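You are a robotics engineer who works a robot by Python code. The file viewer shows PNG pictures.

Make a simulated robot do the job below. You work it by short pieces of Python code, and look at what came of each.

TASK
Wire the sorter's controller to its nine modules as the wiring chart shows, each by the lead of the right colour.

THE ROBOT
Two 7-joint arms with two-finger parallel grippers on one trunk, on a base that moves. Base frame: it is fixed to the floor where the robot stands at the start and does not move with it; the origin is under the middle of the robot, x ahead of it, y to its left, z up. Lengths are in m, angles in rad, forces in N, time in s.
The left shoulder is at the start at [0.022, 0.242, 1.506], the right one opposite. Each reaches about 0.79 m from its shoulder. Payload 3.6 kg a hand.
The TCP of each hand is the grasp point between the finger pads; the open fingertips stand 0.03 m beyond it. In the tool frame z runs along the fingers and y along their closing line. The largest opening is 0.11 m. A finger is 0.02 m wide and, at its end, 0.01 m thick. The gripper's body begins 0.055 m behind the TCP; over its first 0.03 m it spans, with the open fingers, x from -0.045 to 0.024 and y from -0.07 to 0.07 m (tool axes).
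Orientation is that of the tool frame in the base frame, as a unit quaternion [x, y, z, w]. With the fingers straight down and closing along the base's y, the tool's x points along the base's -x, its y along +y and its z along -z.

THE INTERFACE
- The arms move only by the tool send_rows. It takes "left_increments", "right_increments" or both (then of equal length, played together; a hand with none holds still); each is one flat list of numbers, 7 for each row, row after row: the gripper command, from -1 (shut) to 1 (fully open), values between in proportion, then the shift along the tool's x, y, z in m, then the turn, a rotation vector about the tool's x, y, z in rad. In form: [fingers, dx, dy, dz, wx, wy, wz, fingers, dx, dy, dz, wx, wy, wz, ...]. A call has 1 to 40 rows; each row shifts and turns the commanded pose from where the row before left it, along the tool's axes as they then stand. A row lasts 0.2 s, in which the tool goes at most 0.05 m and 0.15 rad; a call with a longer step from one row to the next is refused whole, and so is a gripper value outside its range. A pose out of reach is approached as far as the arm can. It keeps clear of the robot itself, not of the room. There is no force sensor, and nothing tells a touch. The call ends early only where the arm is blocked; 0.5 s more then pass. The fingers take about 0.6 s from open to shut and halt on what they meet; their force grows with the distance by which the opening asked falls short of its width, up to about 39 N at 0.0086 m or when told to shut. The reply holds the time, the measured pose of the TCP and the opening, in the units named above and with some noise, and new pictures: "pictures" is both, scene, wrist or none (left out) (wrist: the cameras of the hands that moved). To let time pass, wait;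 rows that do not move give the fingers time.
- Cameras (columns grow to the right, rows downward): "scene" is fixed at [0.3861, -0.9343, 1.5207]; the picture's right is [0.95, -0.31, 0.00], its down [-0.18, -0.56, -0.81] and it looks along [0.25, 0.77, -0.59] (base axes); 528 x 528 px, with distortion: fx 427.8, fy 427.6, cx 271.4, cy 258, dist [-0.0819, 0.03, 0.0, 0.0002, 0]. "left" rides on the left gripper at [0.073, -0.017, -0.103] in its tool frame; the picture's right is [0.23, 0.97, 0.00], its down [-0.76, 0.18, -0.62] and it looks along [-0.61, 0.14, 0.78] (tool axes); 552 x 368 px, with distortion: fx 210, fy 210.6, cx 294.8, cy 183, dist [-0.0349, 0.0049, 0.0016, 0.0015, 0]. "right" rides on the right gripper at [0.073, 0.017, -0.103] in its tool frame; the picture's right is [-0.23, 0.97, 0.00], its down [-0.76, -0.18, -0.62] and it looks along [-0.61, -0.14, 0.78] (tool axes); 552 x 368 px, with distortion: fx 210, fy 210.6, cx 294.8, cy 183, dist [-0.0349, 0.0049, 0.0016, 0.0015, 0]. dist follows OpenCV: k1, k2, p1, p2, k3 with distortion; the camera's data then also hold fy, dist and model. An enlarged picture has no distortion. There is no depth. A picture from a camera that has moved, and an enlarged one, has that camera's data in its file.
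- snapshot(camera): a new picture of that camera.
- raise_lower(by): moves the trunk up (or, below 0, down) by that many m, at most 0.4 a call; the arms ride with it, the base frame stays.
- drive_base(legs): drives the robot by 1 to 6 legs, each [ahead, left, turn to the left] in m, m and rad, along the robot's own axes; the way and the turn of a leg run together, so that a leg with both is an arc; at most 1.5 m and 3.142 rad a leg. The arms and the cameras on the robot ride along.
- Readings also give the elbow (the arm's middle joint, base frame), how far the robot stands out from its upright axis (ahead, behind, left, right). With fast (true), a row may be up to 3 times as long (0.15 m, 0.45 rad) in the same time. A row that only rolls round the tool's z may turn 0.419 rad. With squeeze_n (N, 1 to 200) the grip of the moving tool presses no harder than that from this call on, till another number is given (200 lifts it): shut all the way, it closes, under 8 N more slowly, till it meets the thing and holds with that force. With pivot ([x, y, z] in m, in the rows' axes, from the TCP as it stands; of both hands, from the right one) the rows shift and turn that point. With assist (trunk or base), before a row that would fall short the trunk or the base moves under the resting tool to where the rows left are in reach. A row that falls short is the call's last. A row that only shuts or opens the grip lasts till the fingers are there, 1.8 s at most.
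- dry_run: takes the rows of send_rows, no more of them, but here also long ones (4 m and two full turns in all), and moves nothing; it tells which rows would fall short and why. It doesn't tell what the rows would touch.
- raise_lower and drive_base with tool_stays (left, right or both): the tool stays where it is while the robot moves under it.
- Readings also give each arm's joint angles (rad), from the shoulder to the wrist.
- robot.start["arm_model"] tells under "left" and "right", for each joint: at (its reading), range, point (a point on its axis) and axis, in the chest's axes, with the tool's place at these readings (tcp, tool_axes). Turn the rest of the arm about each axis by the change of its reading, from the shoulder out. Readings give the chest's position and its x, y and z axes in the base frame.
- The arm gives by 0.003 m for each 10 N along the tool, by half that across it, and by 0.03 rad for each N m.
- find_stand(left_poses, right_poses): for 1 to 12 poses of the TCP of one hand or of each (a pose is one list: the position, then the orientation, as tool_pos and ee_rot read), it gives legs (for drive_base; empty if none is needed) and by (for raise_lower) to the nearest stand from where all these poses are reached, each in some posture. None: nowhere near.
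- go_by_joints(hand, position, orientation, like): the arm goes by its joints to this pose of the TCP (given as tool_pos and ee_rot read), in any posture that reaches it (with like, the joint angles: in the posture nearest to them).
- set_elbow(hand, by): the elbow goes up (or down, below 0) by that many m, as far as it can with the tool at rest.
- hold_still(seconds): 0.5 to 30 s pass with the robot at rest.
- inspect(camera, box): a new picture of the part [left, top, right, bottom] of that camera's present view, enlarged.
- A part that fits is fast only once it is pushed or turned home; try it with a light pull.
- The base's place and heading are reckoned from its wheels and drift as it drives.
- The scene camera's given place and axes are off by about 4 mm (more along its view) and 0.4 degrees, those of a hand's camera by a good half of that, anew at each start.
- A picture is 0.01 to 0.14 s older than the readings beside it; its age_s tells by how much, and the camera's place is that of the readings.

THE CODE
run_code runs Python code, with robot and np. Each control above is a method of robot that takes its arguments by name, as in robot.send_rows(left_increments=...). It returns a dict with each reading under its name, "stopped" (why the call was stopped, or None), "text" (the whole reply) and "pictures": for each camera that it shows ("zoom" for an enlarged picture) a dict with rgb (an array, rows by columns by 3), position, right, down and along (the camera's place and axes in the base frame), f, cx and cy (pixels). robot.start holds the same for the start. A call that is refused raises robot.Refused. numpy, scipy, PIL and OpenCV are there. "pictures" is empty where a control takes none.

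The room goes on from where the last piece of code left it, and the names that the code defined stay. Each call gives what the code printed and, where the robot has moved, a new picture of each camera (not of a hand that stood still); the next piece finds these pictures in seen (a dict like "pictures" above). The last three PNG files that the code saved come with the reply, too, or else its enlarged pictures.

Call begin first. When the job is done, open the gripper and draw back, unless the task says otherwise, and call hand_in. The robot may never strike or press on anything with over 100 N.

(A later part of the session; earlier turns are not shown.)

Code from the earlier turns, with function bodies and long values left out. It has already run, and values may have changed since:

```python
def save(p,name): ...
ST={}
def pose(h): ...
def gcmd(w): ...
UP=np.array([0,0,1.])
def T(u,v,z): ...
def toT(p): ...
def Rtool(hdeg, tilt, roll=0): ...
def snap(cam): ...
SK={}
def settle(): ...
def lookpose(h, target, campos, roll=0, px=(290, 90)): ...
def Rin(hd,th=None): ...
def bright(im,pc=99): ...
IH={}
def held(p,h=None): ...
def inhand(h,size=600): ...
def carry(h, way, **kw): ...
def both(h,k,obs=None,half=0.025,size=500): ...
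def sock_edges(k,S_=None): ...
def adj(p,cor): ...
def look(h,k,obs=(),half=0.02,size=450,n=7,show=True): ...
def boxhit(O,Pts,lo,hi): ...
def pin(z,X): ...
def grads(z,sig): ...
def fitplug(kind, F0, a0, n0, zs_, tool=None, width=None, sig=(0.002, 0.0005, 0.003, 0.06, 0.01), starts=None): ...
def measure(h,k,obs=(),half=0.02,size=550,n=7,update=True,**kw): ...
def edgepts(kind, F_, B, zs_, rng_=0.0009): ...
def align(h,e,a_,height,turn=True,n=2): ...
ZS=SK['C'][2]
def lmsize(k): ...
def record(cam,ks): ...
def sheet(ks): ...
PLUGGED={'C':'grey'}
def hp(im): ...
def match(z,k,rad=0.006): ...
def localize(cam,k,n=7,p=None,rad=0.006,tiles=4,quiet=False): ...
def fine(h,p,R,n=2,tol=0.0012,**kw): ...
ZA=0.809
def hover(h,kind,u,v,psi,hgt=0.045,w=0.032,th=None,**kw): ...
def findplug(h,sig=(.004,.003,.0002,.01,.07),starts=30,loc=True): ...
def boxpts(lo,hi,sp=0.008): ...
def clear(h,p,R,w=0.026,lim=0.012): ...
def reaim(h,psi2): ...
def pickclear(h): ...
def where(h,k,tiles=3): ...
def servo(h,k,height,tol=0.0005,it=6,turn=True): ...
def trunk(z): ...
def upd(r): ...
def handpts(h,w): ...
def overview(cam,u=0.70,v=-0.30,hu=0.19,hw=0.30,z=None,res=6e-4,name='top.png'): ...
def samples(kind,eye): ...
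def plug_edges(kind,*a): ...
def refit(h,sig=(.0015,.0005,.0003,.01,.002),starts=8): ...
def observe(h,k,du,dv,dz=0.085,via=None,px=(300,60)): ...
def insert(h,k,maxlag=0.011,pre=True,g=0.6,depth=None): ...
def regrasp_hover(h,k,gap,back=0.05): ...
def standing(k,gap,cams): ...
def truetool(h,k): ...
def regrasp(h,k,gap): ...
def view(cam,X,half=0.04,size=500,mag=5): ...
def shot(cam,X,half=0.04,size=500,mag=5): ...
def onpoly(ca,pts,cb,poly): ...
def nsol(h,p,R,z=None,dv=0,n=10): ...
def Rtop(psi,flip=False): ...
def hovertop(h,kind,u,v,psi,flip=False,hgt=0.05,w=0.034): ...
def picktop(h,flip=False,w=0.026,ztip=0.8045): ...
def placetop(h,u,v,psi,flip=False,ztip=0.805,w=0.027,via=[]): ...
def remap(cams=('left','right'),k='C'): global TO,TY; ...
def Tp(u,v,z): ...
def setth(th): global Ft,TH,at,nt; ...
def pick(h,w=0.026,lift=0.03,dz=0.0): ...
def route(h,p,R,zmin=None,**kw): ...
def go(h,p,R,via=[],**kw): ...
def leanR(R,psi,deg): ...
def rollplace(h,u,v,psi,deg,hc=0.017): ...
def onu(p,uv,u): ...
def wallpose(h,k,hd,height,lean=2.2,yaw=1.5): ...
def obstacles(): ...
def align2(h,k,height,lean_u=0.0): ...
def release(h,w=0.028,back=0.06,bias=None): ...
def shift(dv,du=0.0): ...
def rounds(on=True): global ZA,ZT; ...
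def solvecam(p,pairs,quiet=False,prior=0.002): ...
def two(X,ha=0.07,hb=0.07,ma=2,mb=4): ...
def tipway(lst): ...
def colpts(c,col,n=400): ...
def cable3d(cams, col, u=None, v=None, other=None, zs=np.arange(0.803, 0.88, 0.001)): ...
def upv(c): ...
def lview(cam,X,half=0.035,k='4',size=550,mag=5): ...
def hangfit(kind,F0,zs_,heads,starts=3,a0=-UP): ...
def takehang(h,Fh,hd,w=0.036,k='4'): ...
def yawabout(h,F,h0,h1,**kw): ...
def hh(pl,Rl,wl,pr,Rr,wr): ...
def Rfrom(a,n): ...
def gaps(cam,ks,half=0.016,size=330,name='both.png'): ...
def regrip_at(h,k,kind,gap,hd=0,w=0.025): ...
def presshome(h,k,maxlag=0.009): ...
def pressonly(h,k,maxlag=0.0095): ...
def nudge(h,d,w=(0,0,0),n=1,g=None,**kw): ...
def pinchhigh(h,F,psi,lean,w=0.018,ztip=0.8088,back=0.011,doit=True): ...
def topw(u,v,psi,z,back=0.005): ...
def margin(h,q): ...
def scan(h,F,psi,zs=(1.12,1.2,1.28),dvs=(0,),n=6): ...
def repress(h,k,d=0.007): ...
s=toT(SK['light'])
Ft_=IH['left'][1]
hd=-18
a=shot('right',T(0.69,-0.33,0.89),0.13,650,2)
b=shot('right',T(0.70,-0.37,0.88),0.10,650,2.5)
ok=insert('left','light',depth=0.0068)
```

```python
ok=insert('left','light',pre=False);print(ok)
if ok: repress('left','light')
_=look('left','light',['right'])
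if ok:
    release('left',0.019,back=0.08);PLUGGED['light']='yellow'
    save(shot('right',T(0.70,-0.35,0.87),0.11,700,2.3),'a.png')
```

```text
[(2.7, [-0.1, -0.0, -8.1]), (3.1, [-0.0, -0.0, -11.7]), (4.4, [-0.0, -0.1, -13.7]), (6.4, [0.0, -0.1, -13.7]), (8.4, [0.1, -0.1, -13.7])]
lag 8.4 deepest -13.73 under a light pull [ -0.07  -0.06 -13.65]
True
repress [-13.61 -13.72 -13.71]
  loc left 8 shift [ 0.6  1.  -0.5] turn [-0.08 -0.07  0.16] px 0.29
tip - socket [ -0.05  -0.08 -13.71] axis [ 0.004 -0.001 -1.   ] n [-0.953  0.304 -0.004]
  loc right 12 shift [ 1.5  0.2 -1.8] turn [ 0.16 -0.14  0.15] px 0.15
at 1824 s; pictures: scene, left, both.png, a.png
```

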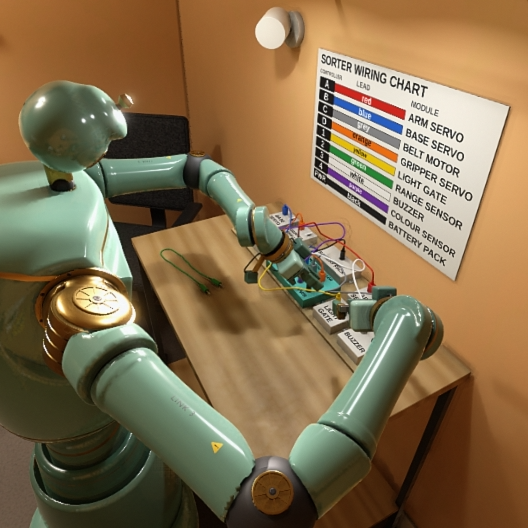

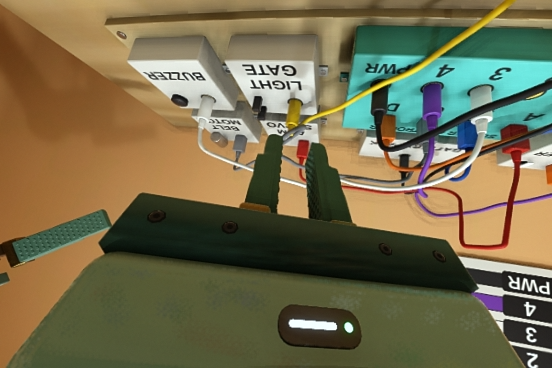

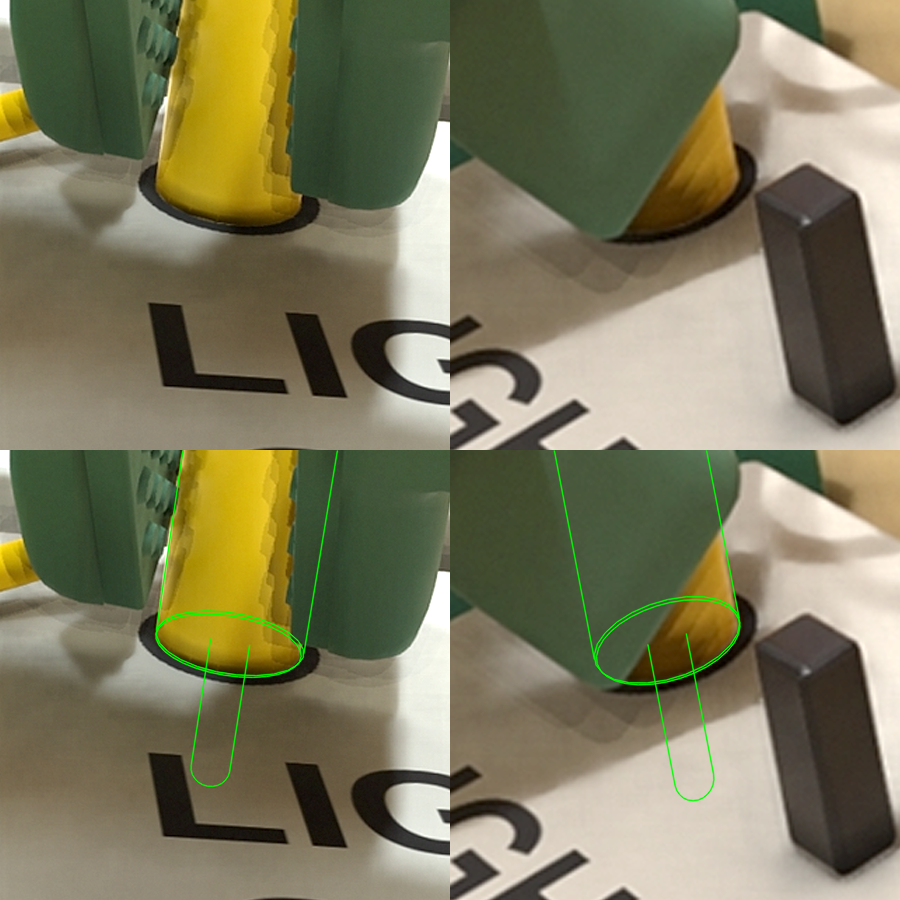

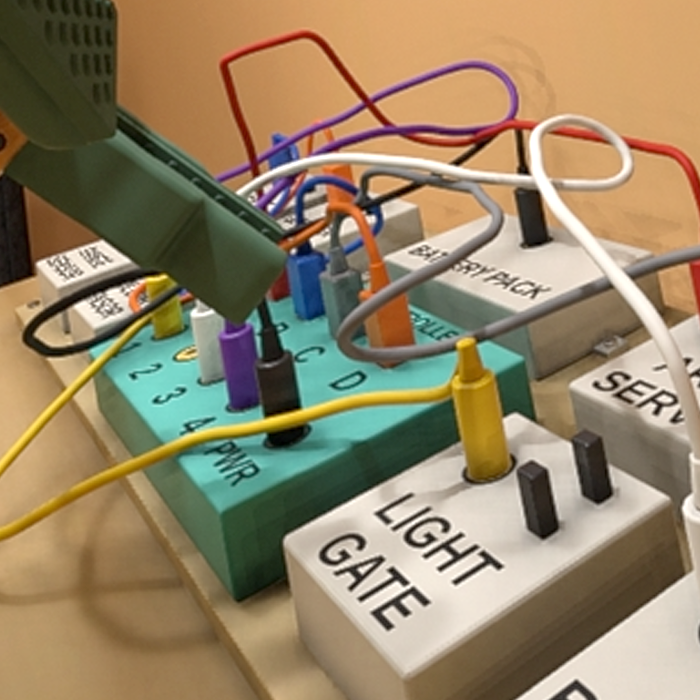

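```python
nudge('left',T(-0.01,0.0,0.08),n=4);settle()
go('right',T(0.56,-0.56,1.04),Rtool(50,35),via=[(T(0.62,-0.58,1.04),pose('right')[1])]);settle()
trunk(1.2)
_=route('left',T(0.58,-0.17,1.03),Rtool(-10,5),g=gcmd(0.11))
overview('left',u=0.59,v=-0.14,hu=0.17,hw=0.22,z=0.807,res=0.00045,name='top.png')
for th in(55,48): setth(th);print(th,scan('left',T(0.513,-0.163,ZA),-80,zs=(1.15,1.2,1.26)))
```

```text
right at [ 0.5632 -0.5573  1.0393] err [ 2.7  3.2 -0.7] [0.03 0.07 0.21] q [1.625, 1.34, -1.105, 2.185, 2.175, -1.463, 0.375]
chest [ 0.1543 -0.2825  1.2004]
left at [ 0.5793 -0.1718  1.0303] err [-0.4 -1.9  0.3] [0.11 0.3  0.17] q [1.796, 0.592, -1.614, 1.866, 2.15, -1.841, 1.71]
55 ([(0.83, 1.26, 0, [0.1, 0.6, -0.4, 1.6, 1.8, -1.3, 2.2]), (0.58, 1.2, 0, [0.1, 0.5, -0.2, 1.9, 1.8, -1.5, 2.4]), (0.46, 1.15, 0, [0.4, 1.0, -0.7, 2.1, 1.9, -0.9, 2.4])], [('fing', 'table', np.float64(1.4))])
48 ([(0.39, 1.15, 0, [1.7, 1.1, -2.2, 2.1, 1.9, -0.3, 2.4]), (0.08, 1.26, 0, [1.3, 0.9, -2.1, 1.7, 2.8, -0.2, 1.4])], [('fing', 'table', np.float64(1.4))])
at 1833 s; pictures: scene, right, left, top.png
```

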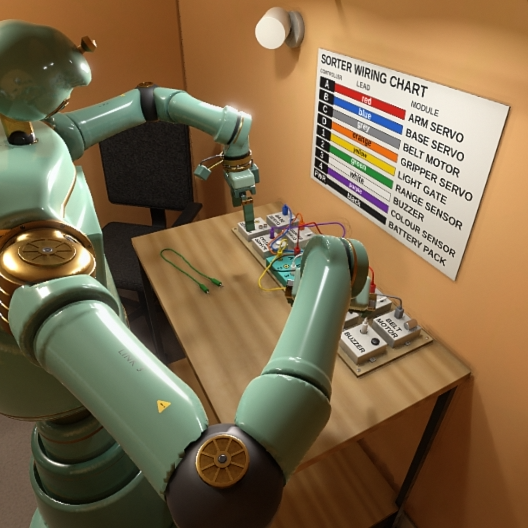

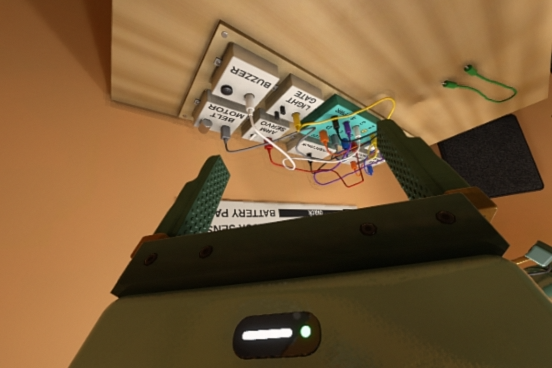

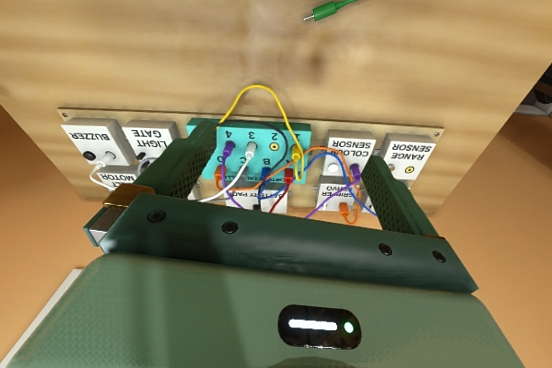

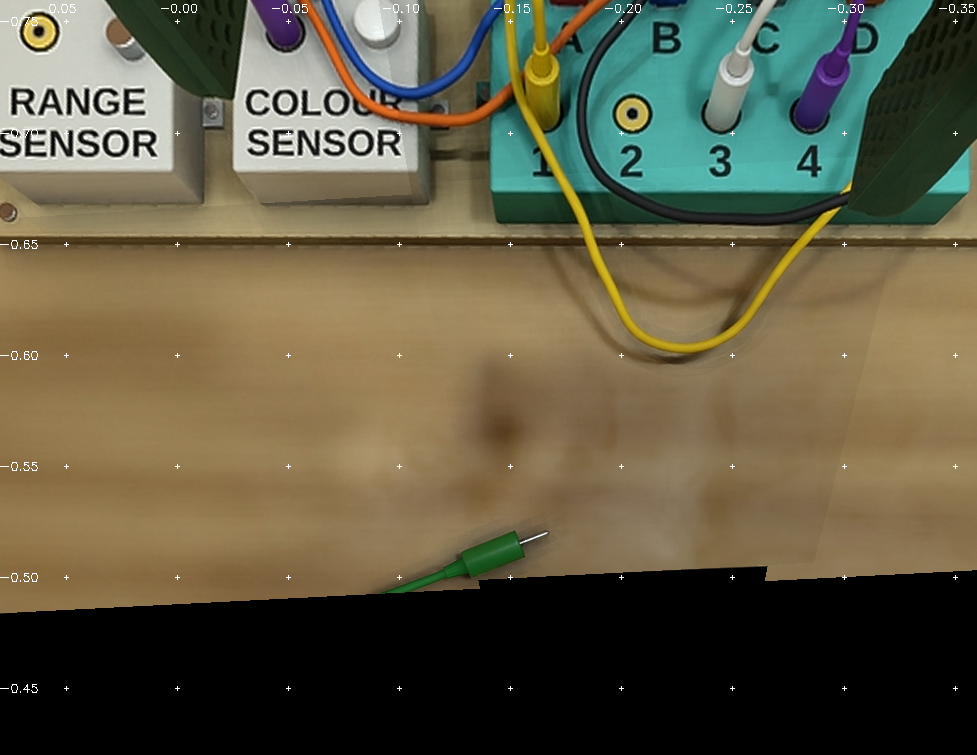

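```python
setth(55);trunk(1.25)
print(hover('left','jack',0.515,-0.155,-72,hgt=0.05,w=0.026))
print(pickclear('left'),ST['left_joint angles'])
```

```text
chest [ 0.1415 -0.2825  1.2485]
left at [ 0.5074 -0.1243  0.876 ] err [ 3.  -0.7 -0.5] [ 0.02 -0.24  0.07] q [0.801, 1.08, -1.405, 1.897, 1.958, -0.377, 2.18]
  fit 0.615 [-0.34  0.04 -0.07] [-0.5  3.3]
  fit 0.615 [-0.36  0.05 -0.03] [-0.5  3.2]
  fit 0.615 [-0.35  0.05 -0.04] [-0.4  3.3]
plug [ 0.5149 -0.1547  0.8077] -68.7
True
[('fing', 'table', np.float64(1.4))] [0.803, 1.082, -1.407, 1.899, 1.953, -0.375, 2.185]
at 1842 s; pictures: scene, left, plug.png
```

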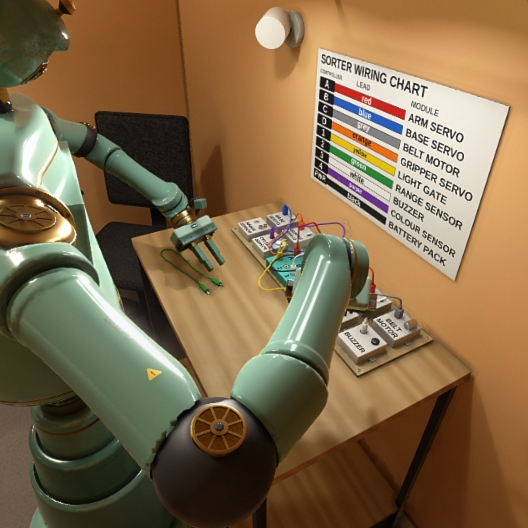

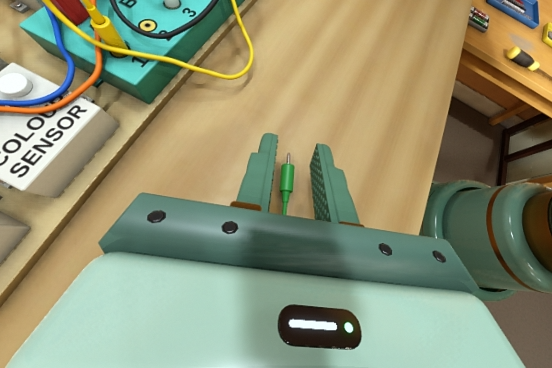

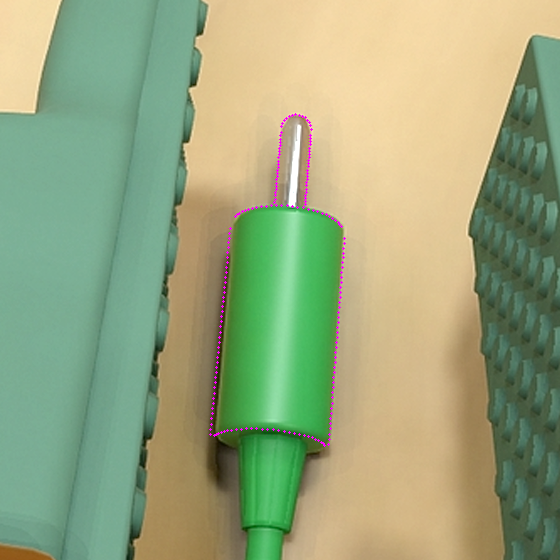

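```python
findplug('left')
save(bright(snap('left')['rgb']),'l.png')
```

```text
  fit 0.622 [ 0.01  0.   -0.11] [-0.5 -0. ]
  fit 0.622 [-0.04  0.01  0.  ] [-0.5 -0. ]
  fit 0.622 [ 0.01  0.01 -0.05] [-0.3  0. ]
plug [ 0.5149 -0.1547  0.8077] -68.7
at 1842 s; pictures: plug.png, l.png
```

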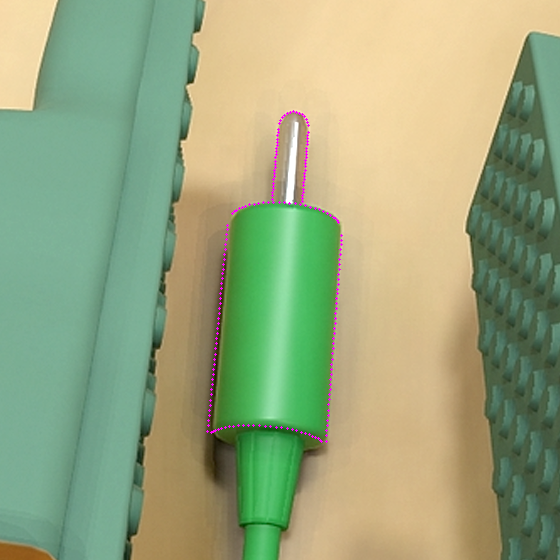

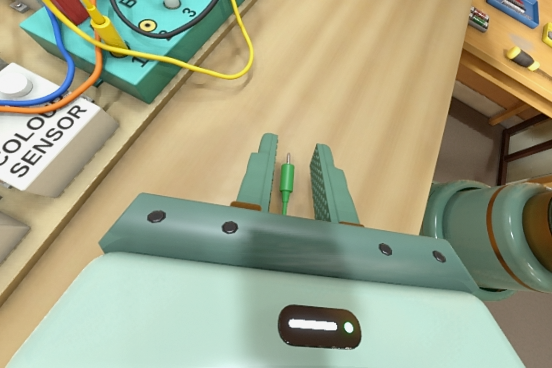

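```python
pick('left',w=0.025)
s=toT(SK['2'])
way=[(T(0.52,-0.16,0.89),-80,15),(T(0.58,-0.19,0.95),-135,58),(T(0.66,-0.2,0.95),-180,90),(T(s[0],s[1],0.92),-180,90)]
print(carry('left',way,test=True))
save(bright(snap('scene')['rgb']),'s.png')
```

```text
left at [ 0.5004 -0.1222  0.8448] err [-2.5  0.7  0.3] [-0.2  -0.14 -0.35] q [0.719, 1.049, -1.398, 1.85, 1.937, -0.29, 2.117]
FEW LANDMARKS left []
corner z 0.8007 off [-0.4 -0.3 -0. ]
width 0.0116 0.0116
  fit 0.660 [ 0.87 -0.02 -0.06] [ 0.2 -0.1]
  fit 0.660 [ 0.89 -0.03 -0.09] [ 0.2 -0.1]
  fit 0.660 [ 0.88 -0.02 -0.05] [ 0.2 -0.1]
in hand a,y,n [15.6  0.   7. ]
every row is in reach
at 1850 s; pictures: scene, left, held.png, s.png
```

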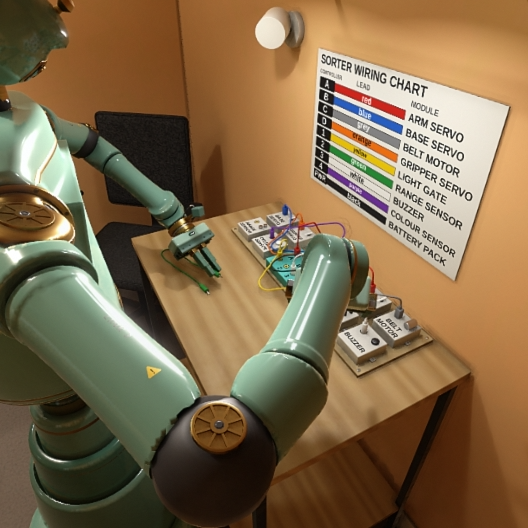

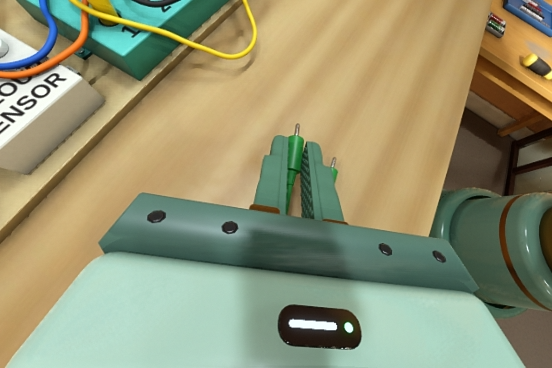

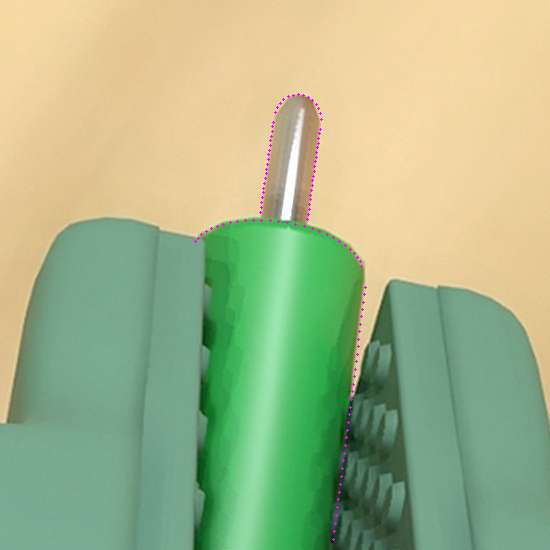

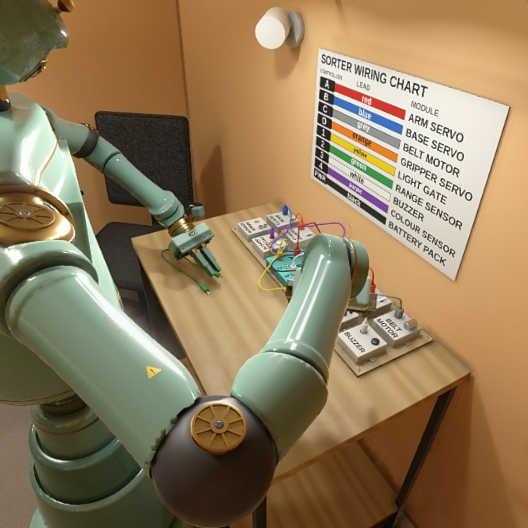

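```python
r=carry('left',way,step=0.02)
print(bool(r))
trunk(1.11)
print(toT(pose('left')[0]),toT(pose('right')[0]))
save(bright(snap('left')['rgb']),'l.png')
```

```text
left at [ 0.6685 -0.2016  0.9538] err [-0.8 -0.6 -0.7] [0.58 0.25 0.1 ] q [1.532, 0.421, -1.841, 1.667, 1.164, -1.396, 1.937]
True
chest [ 0.1844 -0.284   1.1124]
[ 0.6684 -0.2023  0.9541] [ 0.5627 -0.5576  1.0389]
at 1859 s; pictures: scene, left, l.png
```

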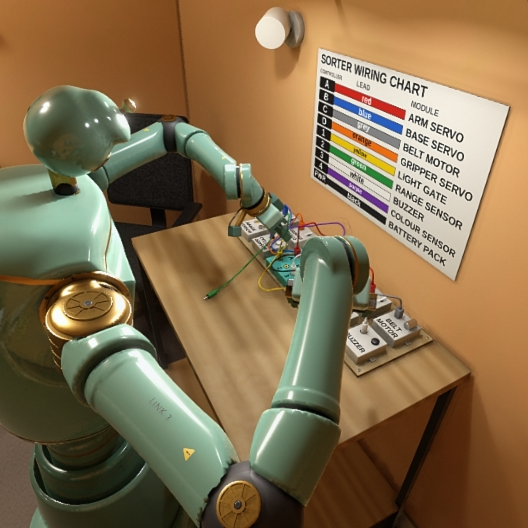

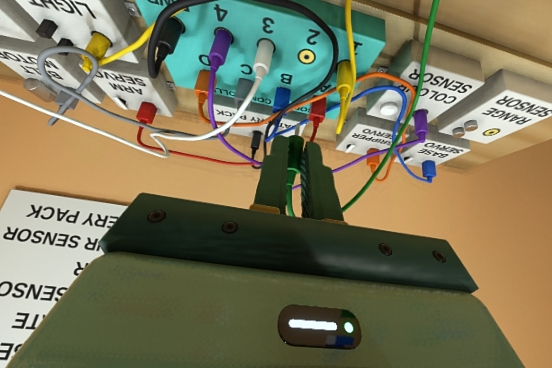

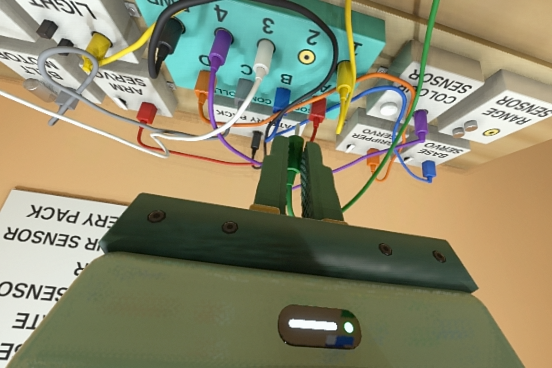

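```python
pl,Rl=pose('left')
p_,R_=lookpose('right',SK['2']+UP*0.015,SK['2']+T(-0.21,-0.24,0.16),roll=180,px=(300,60))
print(toT(p_),[hh(pl-UP*d,Rl,0.012,p_,R_,0.11) for d in (0,0.04,0.083)],hh(pl-UP*0.083-Rl[:,2]*0.09,Rl,0.02,p_,R_,0.11))
print(clear('left',pl-UP*0.0825,Rl,0.02,0.012))
_=observe('right','2',-0.21,-0.24,0.16)
print(bool(_))
e=measure('left','2',['right'],sig=(.0015,.0007,.0015,.02,.003),starts=8)
save(bright(snap('right')['rgb']),'r.png')
```

```text
[ 0.573  -0.3566  1.0027] [(54.1, 'cam', 'fing'), (54.3, 'body', 'fing'), (49.4, 'wrist', 'fing')] (29.3, 'body', 'fing')
[('fing', 'ctrl', np.float64(5.0)), ('fing', 'relief3', np.float64(6.5)), ('fing', 'plug3', np.float64(6.9)), ('fing', 'relief1', np.float64(8.4)), ('fing', 'plug1', np.float64(9.0))]
right at [ 0.573  -0.3575  1.0042] err [ 0.2 -0.8  1.5] [ 0.15 -0.32 -0.36] q [1.478, 0.876, -1.215, 2.402, 1.215, -1.145, 1.038]
True
  loc left 14 shift [-0.2  0.2 -0.4] turn [-0.01 -0.11  0.15] px 0.3
  loc right 13 shift [ 0.8 -1.6  0.4] turn [ 0.16 -0.1   0.09] px 0.19
  fit 0.729 [-0.05 -0.05  0.08] [-0.1 -0.1]
  fit 0.717 [0.03 0.03 0.05] [ 0.8 -0.1]
  fit 0.715 [ 0.01 -0.1   0.03] [ 0.1 -0.1]
tip - socket [-1.02  0.39 68.23] axis [-0.003  0.008 -1.   ] | in hand a,n from corner 15.6 7.1 pitch 0.2
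at 1869 s; pictures: scene, right, both.png, r.png
```

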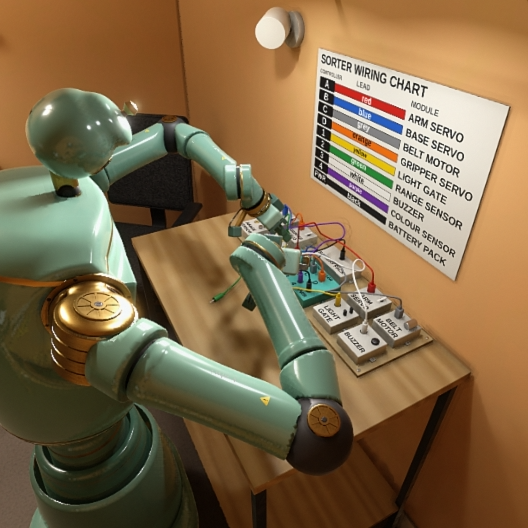

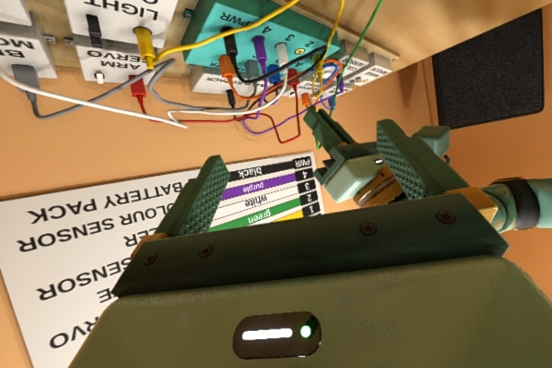

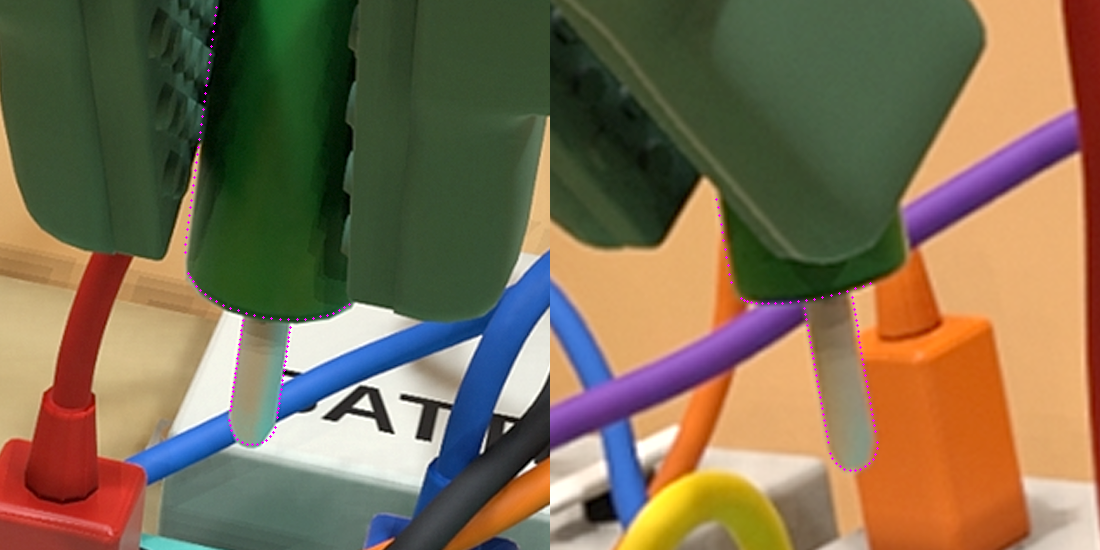

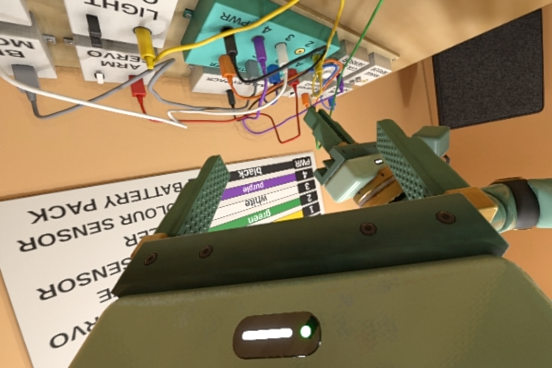

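```python
nudge('left',-e[0]*[1,1,0]-UP*0.04,n=7);settle()
e=measure('left','2',['right'],sig=(.0015,.0007,.0015,.02,.003),starts=8)
X=SK['2']+UP*0.02
save(np.hstack([bright(lview('left',X,0.06,k='2',mag=2.2)['rgb']),bright(lview('right',X,0.06,k='2',mag=4)['rgb'])]),'w.png')
```

```text
loc left 15 shift [ 0.  -0.4 -1. ] turn [-0.06 -0.06  0.19] px 0.35
  loc right 13 shift [ 0.8 -1.5  0.3] turn [ 0.16 -0.12  0.09] px 0.14
  fit 0.592 [-0.02 -0.17  0.2 ] [0.5 0. ]
  fit 0.590 [-0.03 -0.14  0.23] [ 0.4 -0.1]
  fit 0.589 [-0.05 -0.09  0.26] [ 0.5 -0.1]
tip - socket [-1.23 -0.74 27.92] axis [-0.012  0.008 -1.   ] | in hand a,n from corner 15.6 7.3 pitch 0.7
  loc left 15 shift [ 0.  -0.4 -1. ] turn [-0.06 -0.06  0.19] px 0.35
  loc right 13 shift [ 0.8 -1.5  0.3] turn [ 0.16 -0.12  0.09] px 0.14
at 1874 s; pictures: scene, left, both.png, w.png
```

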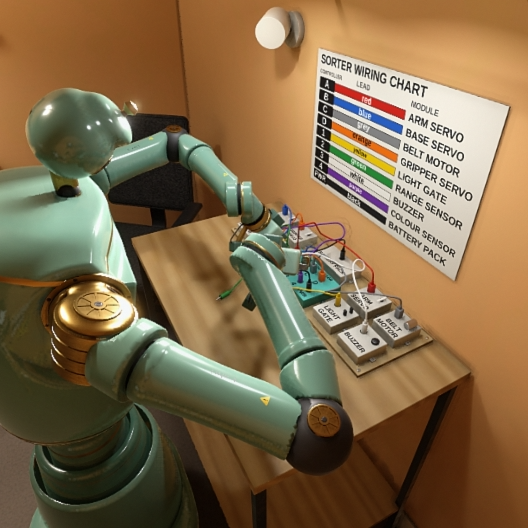

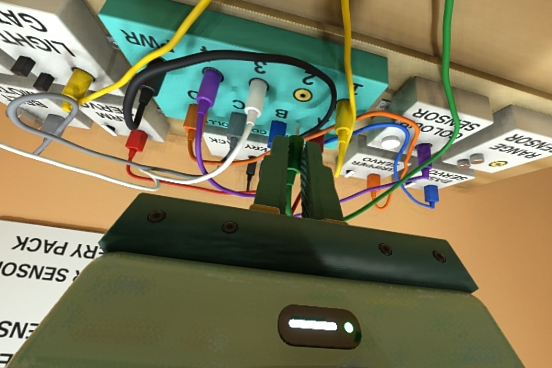

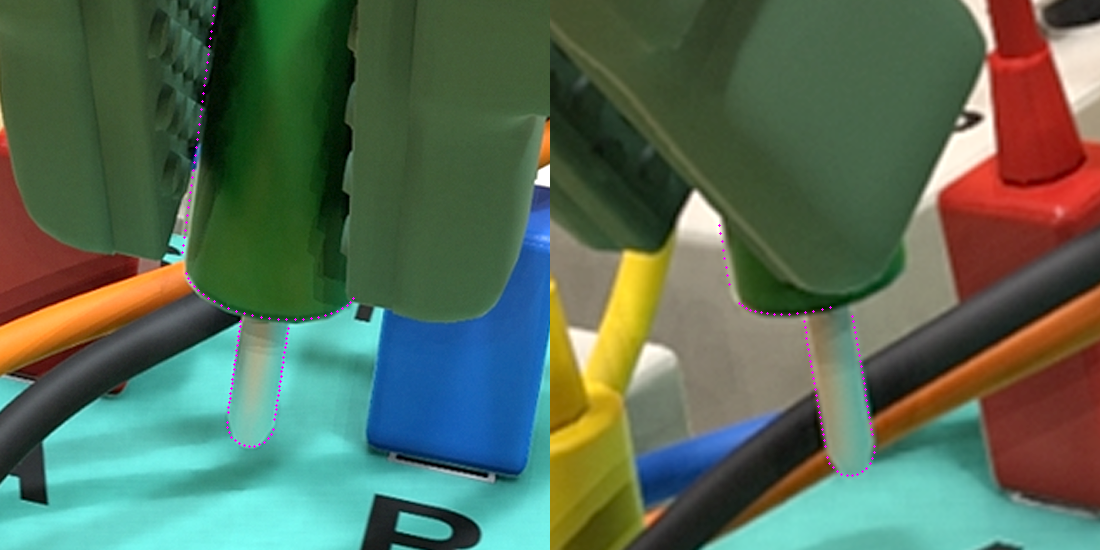

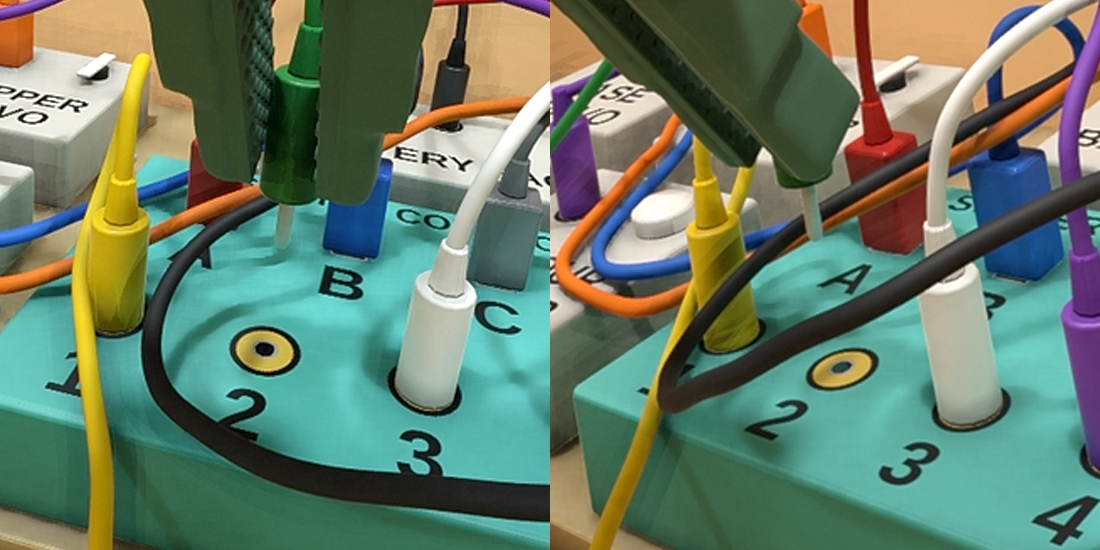

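```python
cl=lview('left',X,0.06,k='2',mag=2.2); cr_=lview('right',X,0.06,k='2',mag=4)
save(np.hstack([bright(cl['rgb']),bright(cr_['rgb'])]),'w.png')
```

```text
  loc left 15 shift [ 0.  -0.4 -1. ] turn [-0.06 -0.06  0.19] px 0.35
  loc right 13 shift [ 0.8 -1.5  0.3] turn [ 0.16 -0.12  0.09] px 0.14
at 1874 s; pictures: w.png
```

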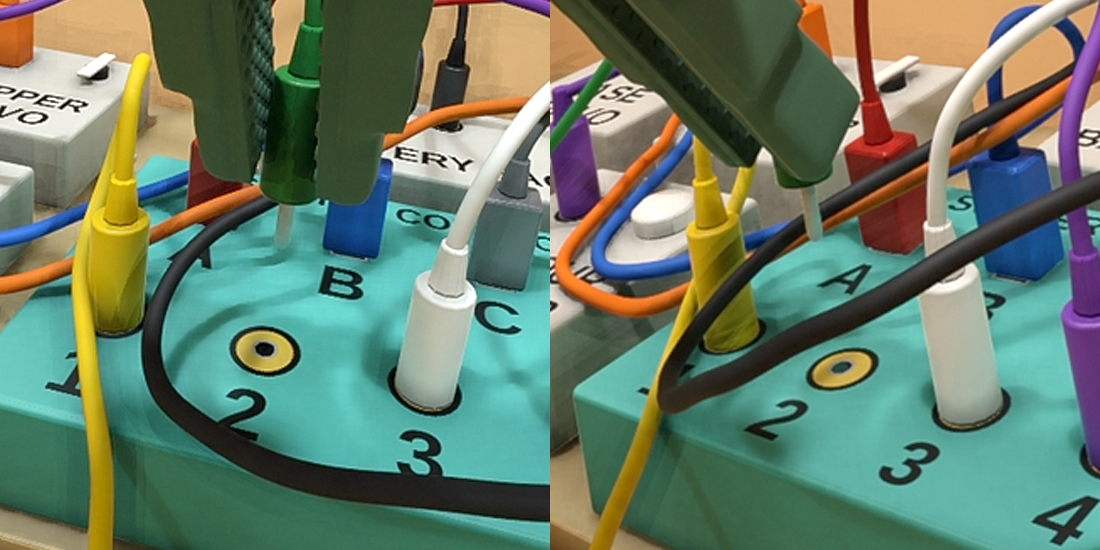

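```python
polyR=[(x-550,y) for x,y in [(1000,110),(930,150),(860,192),(800,228),(750,268),(705,315),(675,360),(668,398),(690,393),(740,365),(800,335),(870,305),(940,262),(1020,225)]]
P=onpoly(cl,[(260,205),(220,225),(190,255),(165,295),(152,345),(165,395),(210,435),(280,468),(380,490)],cr_,polyR)
pl,Rl=pose('left');e0=where('left','2')[0]
pf=pl-e0-UP*0.014
print('tcp final',toT(pf),'corner',toT(pf+Rl@[-.01,0,.03]),toT(pf+Rl@[.01,0,.03]))
for p in P: print((Rl.T@(p-pf)*1000).round(1))
```

```text
(260, 205) [ 0.703 -0.194  0.865] 0.0
(220, 225) [ 0.696 -0.186  0.861] 0.0
(190, 255) [ 0.687 -0.182  0.858] 0.0
(165, 295) [ 0.676 -0.181  0.855] 0.0
(152, 345) [ 0.664 -0.182  0.853] 0.0
(165, 395) [ 0.653 -0.189  0.852] 0.0
(210, 435) [ 0.644 -0.2    0.855] 0.0
(280, 468) [ 0.635 -0.213  0.863] 0.0001
(380, 490) [ 0.626 -0.227  0.872] 0.0
tcp final [ 0.6691 -0.2036  0.8718] corner [ 0.6945 -0.2034  0.8529] [ 0.6781 -0.2034  0.8414]
[-23.4   9.8  25. ]
[-16.2  17.5  24.3]
[-6.8 21.4 21.5]
[ 4.  22.9 17.6]
[15.2 21.  12.7]
[24.2 14.4  7.1]
[29.9  3.6 -1. ]
[ 33.4  -9.4 -12.2]
[ 34.8 -23.3 -25.4]
at 1874 s; pictures: 6238_zoom.png, 6239_zoom.png, 6240_zoom.png
```

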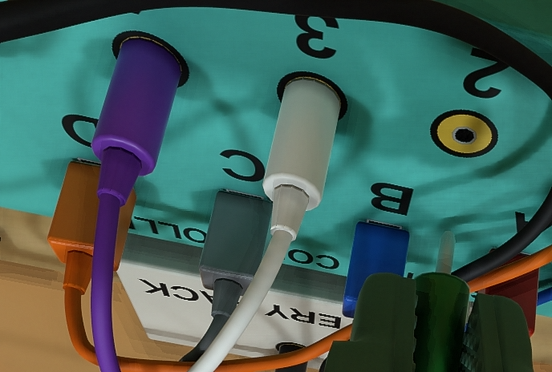

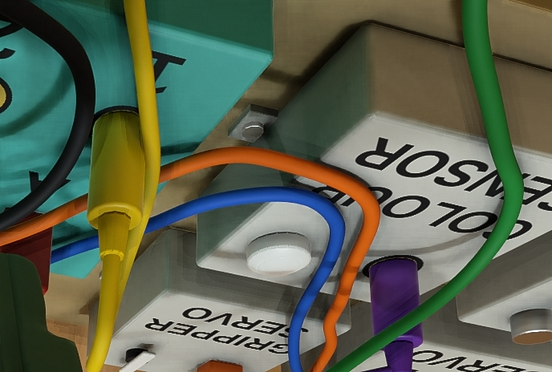

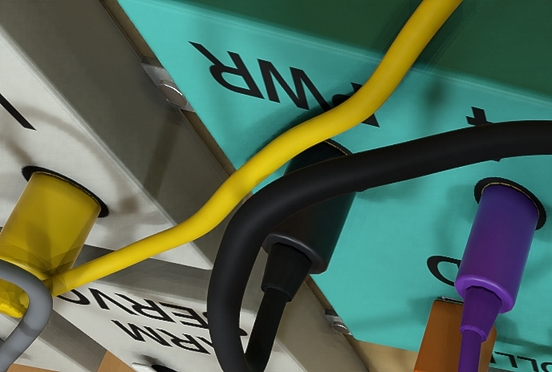

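```python
ok=insert('left','2',depth=0.0065);print(ok)
_=look('left','2',['right'])
```

```text
[('pre', [1.0, 2.1, 8.1], [0.001, 0.0]), (0.0, [0.3, 0.7, 5.9]), (0.0, [-0.2, 0.1, 2.8]), (0.0, [-0.5, -0.5, -1.0]), (0.9, [0.0, 0.0, -3.1]), (1.7, [0.0, 0.0, -4.3]), (1.8, [0.0, 0.1, -6.3])]
True
  loc left 12 shift [0.7 0.4 0.5] turn [ 0.05 -0.09  0.13] px 0.3
tip - socket [-0.03  0.08 -6.27] axis [ 0.003  0.002 -1.   ] n [-1.    -0.005 -0.003]
  loc right 12 shift [ 0.7 -1.5  0.3] turn [ 0.16 -0.11  0.1 ] px 0.14
at 1884 s; pictures: scene, left, both.png
```

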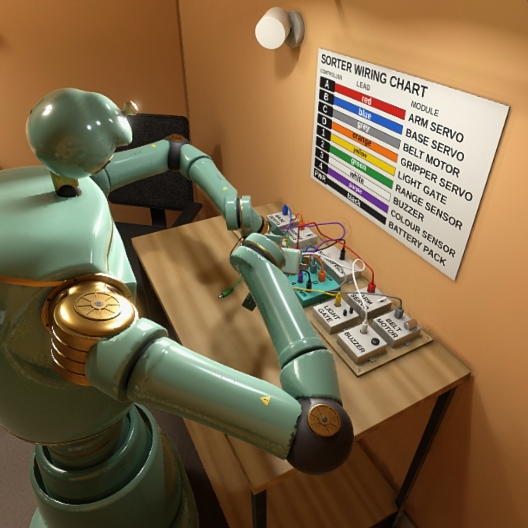

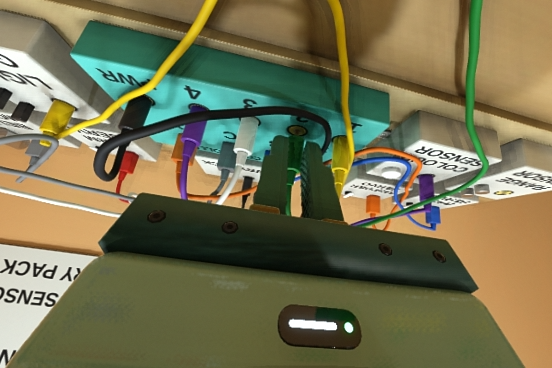

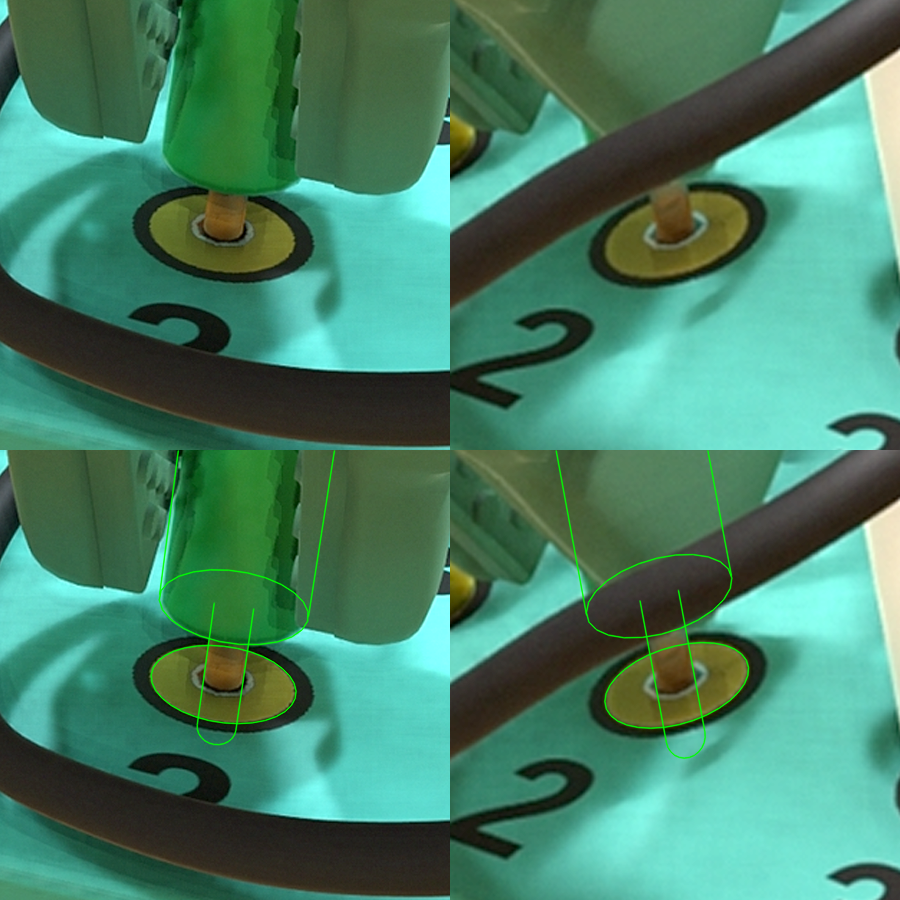

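```python
ok=insert('left','2',pre=False);print(ok)
repress('left','2')
_=look('left','2',['right'])
```

```text
[(2.4, [-0.0, 0.1, -7.9]), (4.7, [0.0, 0.0, -9.6]), (4.5, [0.1, 0.0, -13.7]), (6.5, [0.1, 0.0, -13.7])]
lag 6.5 deepest -13.71 under a light pull [  0.03   0.04 -13.76]
True
repress [-13.73 -13.73 -13.77]
  loc left 11 shift [-0.9  0.  -0.2] turn [ 0.05 -0.08  0.17] px 0.28
tip - socket [  0.03   0.   -13.75] axis [ 0.004 -0.003 -1.   ] n [-1.    -0.003 -0.004]
  loc right 10 shift [ 0.7 -1.6  0.3] turn [ 0.16 -0.12  0.09] px 0.14
at 1894 s; pictures: scene, left, both.png
```

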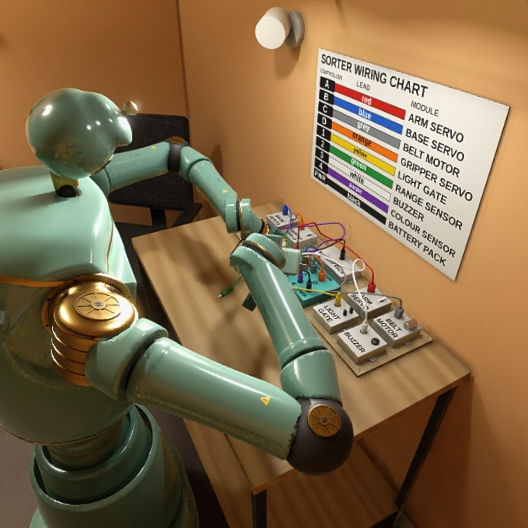

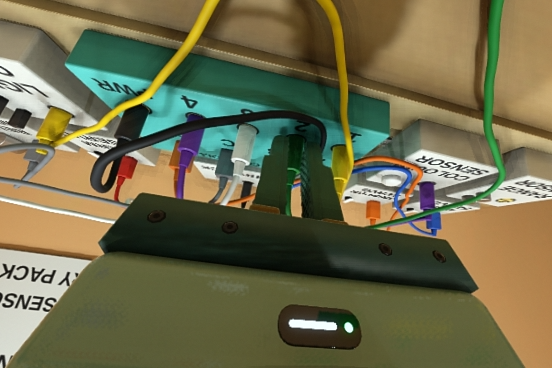

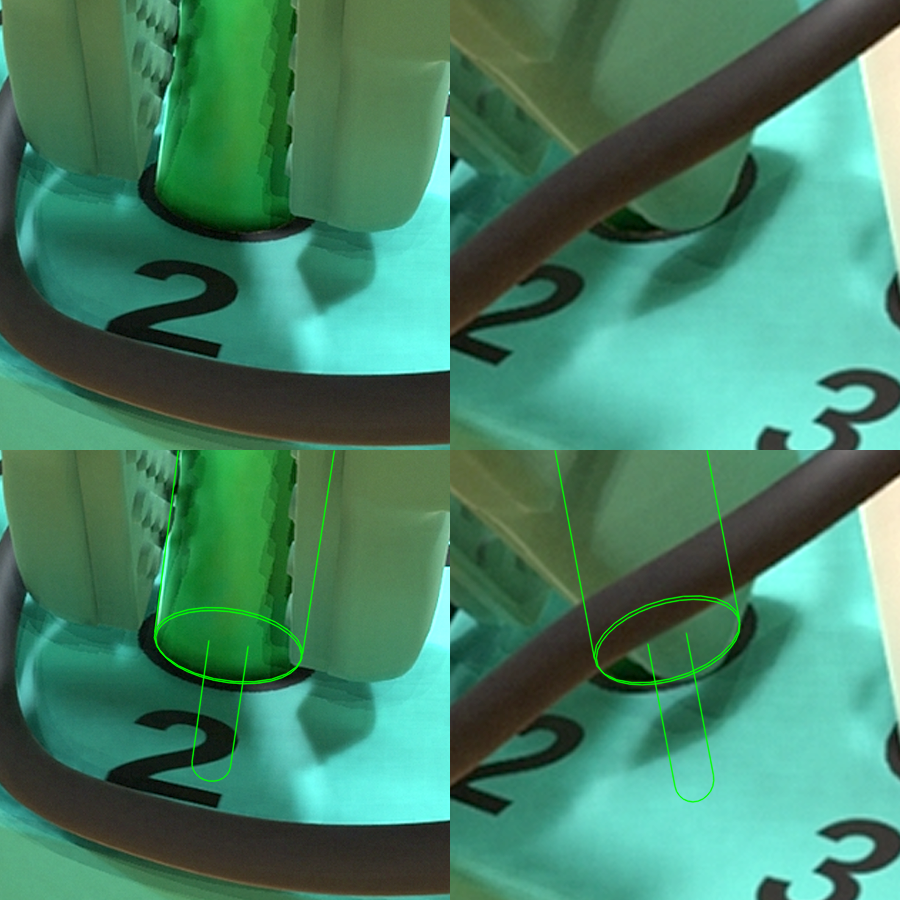

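```python
PLUGGED['2']=PLUGGED.get('1')
print(PLUGGED)
pl,Rl=pose('left');pr,Rr=pose('right')
print([hh(pl-Rl[:,2]*d,Rl,0.02,pr,Rr,0.11) for d in (0,0.03,0.06,0.09)])
release('left',0.020,back=0.06)
save(np.hstack([bright(lview('left',SK['2']+UP*0.04,0.08,k='2',mag=1.6)['rgb']),bright(lview('right',SK['2']+UP*0.04,0.1,k='2',mag=2.5)['rgb'])]),'w.png')
```

```text
{'C': 'grey', 'belt': 'grey', 'grip': 'orange', 'D': 'orange', 'B': 'blue', 'base': 'blue', 'batt': 'black', 'arm': 'red', 'A': 'red', 'PWR': 'black', '4': 'purple', 'colour': 'purple', '3': 'white', 'buzz': 'white', '1': 'yellow', 'light': 'yellow', '2': 'yellow'}
[(52.7, 'wrist', 'fing'), (52.6, 'body', 'fing'), (34.5, 'body', 'fing'), (32.6, 'body', 'fing')]
  loc left 20 shift [-1.   0.1 -0.2] turn [-0.06 -0.15  0.19] px 0.23
  loc right 11 shift [ 0.7 -1.5  0.3] turn [ 0.16 -0.11  0.09] px 0.14
at 1899 s; pictures: scene, left, w.png
```

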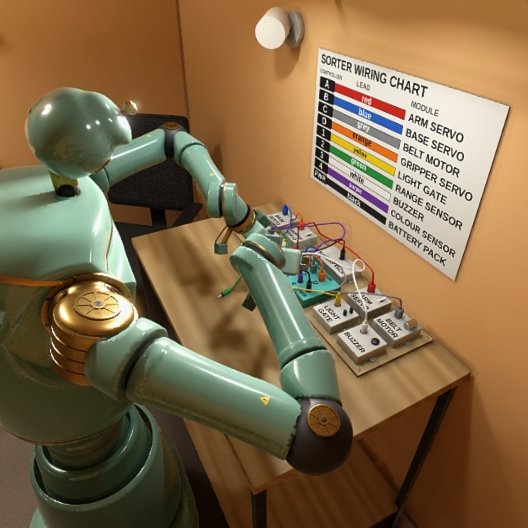

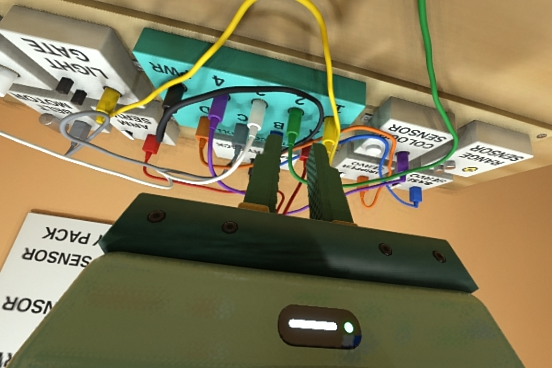

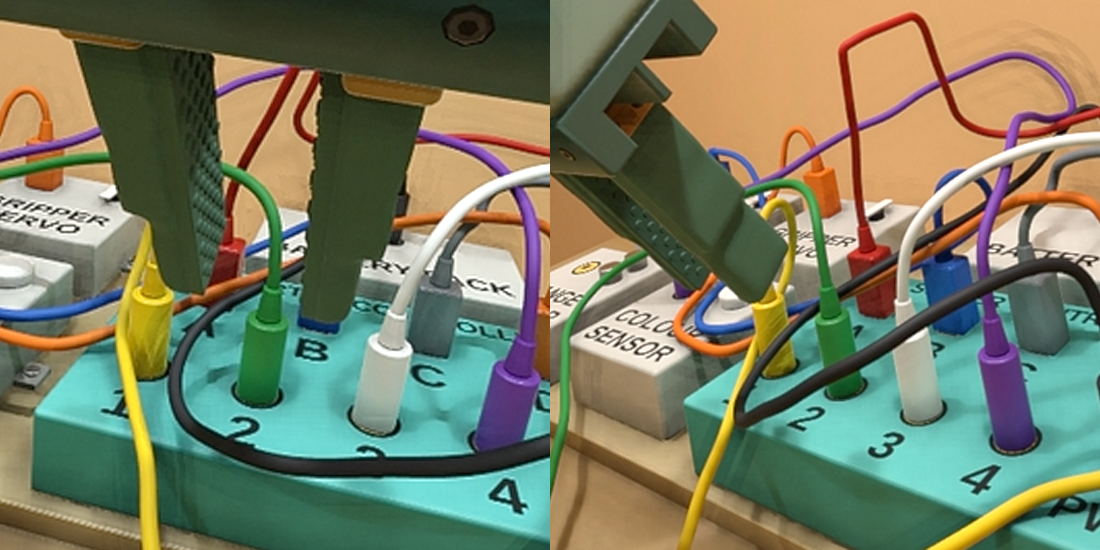

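```python
PLUGGED['2']='green'
pr,Rr=pose('right')
nudge('right',T(-0.02,-0.06,0.03),n=4);settle()
print(bool(route('right',T(0.56,-0.56,1.04),Rtool(50,35),zmin=1.0,g=1)))
pl,Rl=pose('left');nudge('left',-Rl[:,2]*0.05+UP*0.03,n=5);settle()
trunk(1.22)
print(toT(pose('left')[0]),toT(pose('right')[0]))
overview('scene',0.56,-0.08,0.2,0.24,z=0.806,res=6e-4,name='top.png')
save(bright(snap('left')['rgb']),'l.png')
```

```text
right at [ 0.5609 -0.5608  1.0389] err [ 1.  -0.6 -1.1] [-0.18 -0.14 -0.05] q [1.67, 1.363, -1.105, 2.203, 2.206, -1.484, 0.393]
True
chest [ 0.1497 -0.2842  1.2181]
[ 0.6042 -0.2003  0.988 ] [ 0.558  -0.5608  1.0382]
at 1907 s; pictures: scene, right, left, top.png, l.png
```

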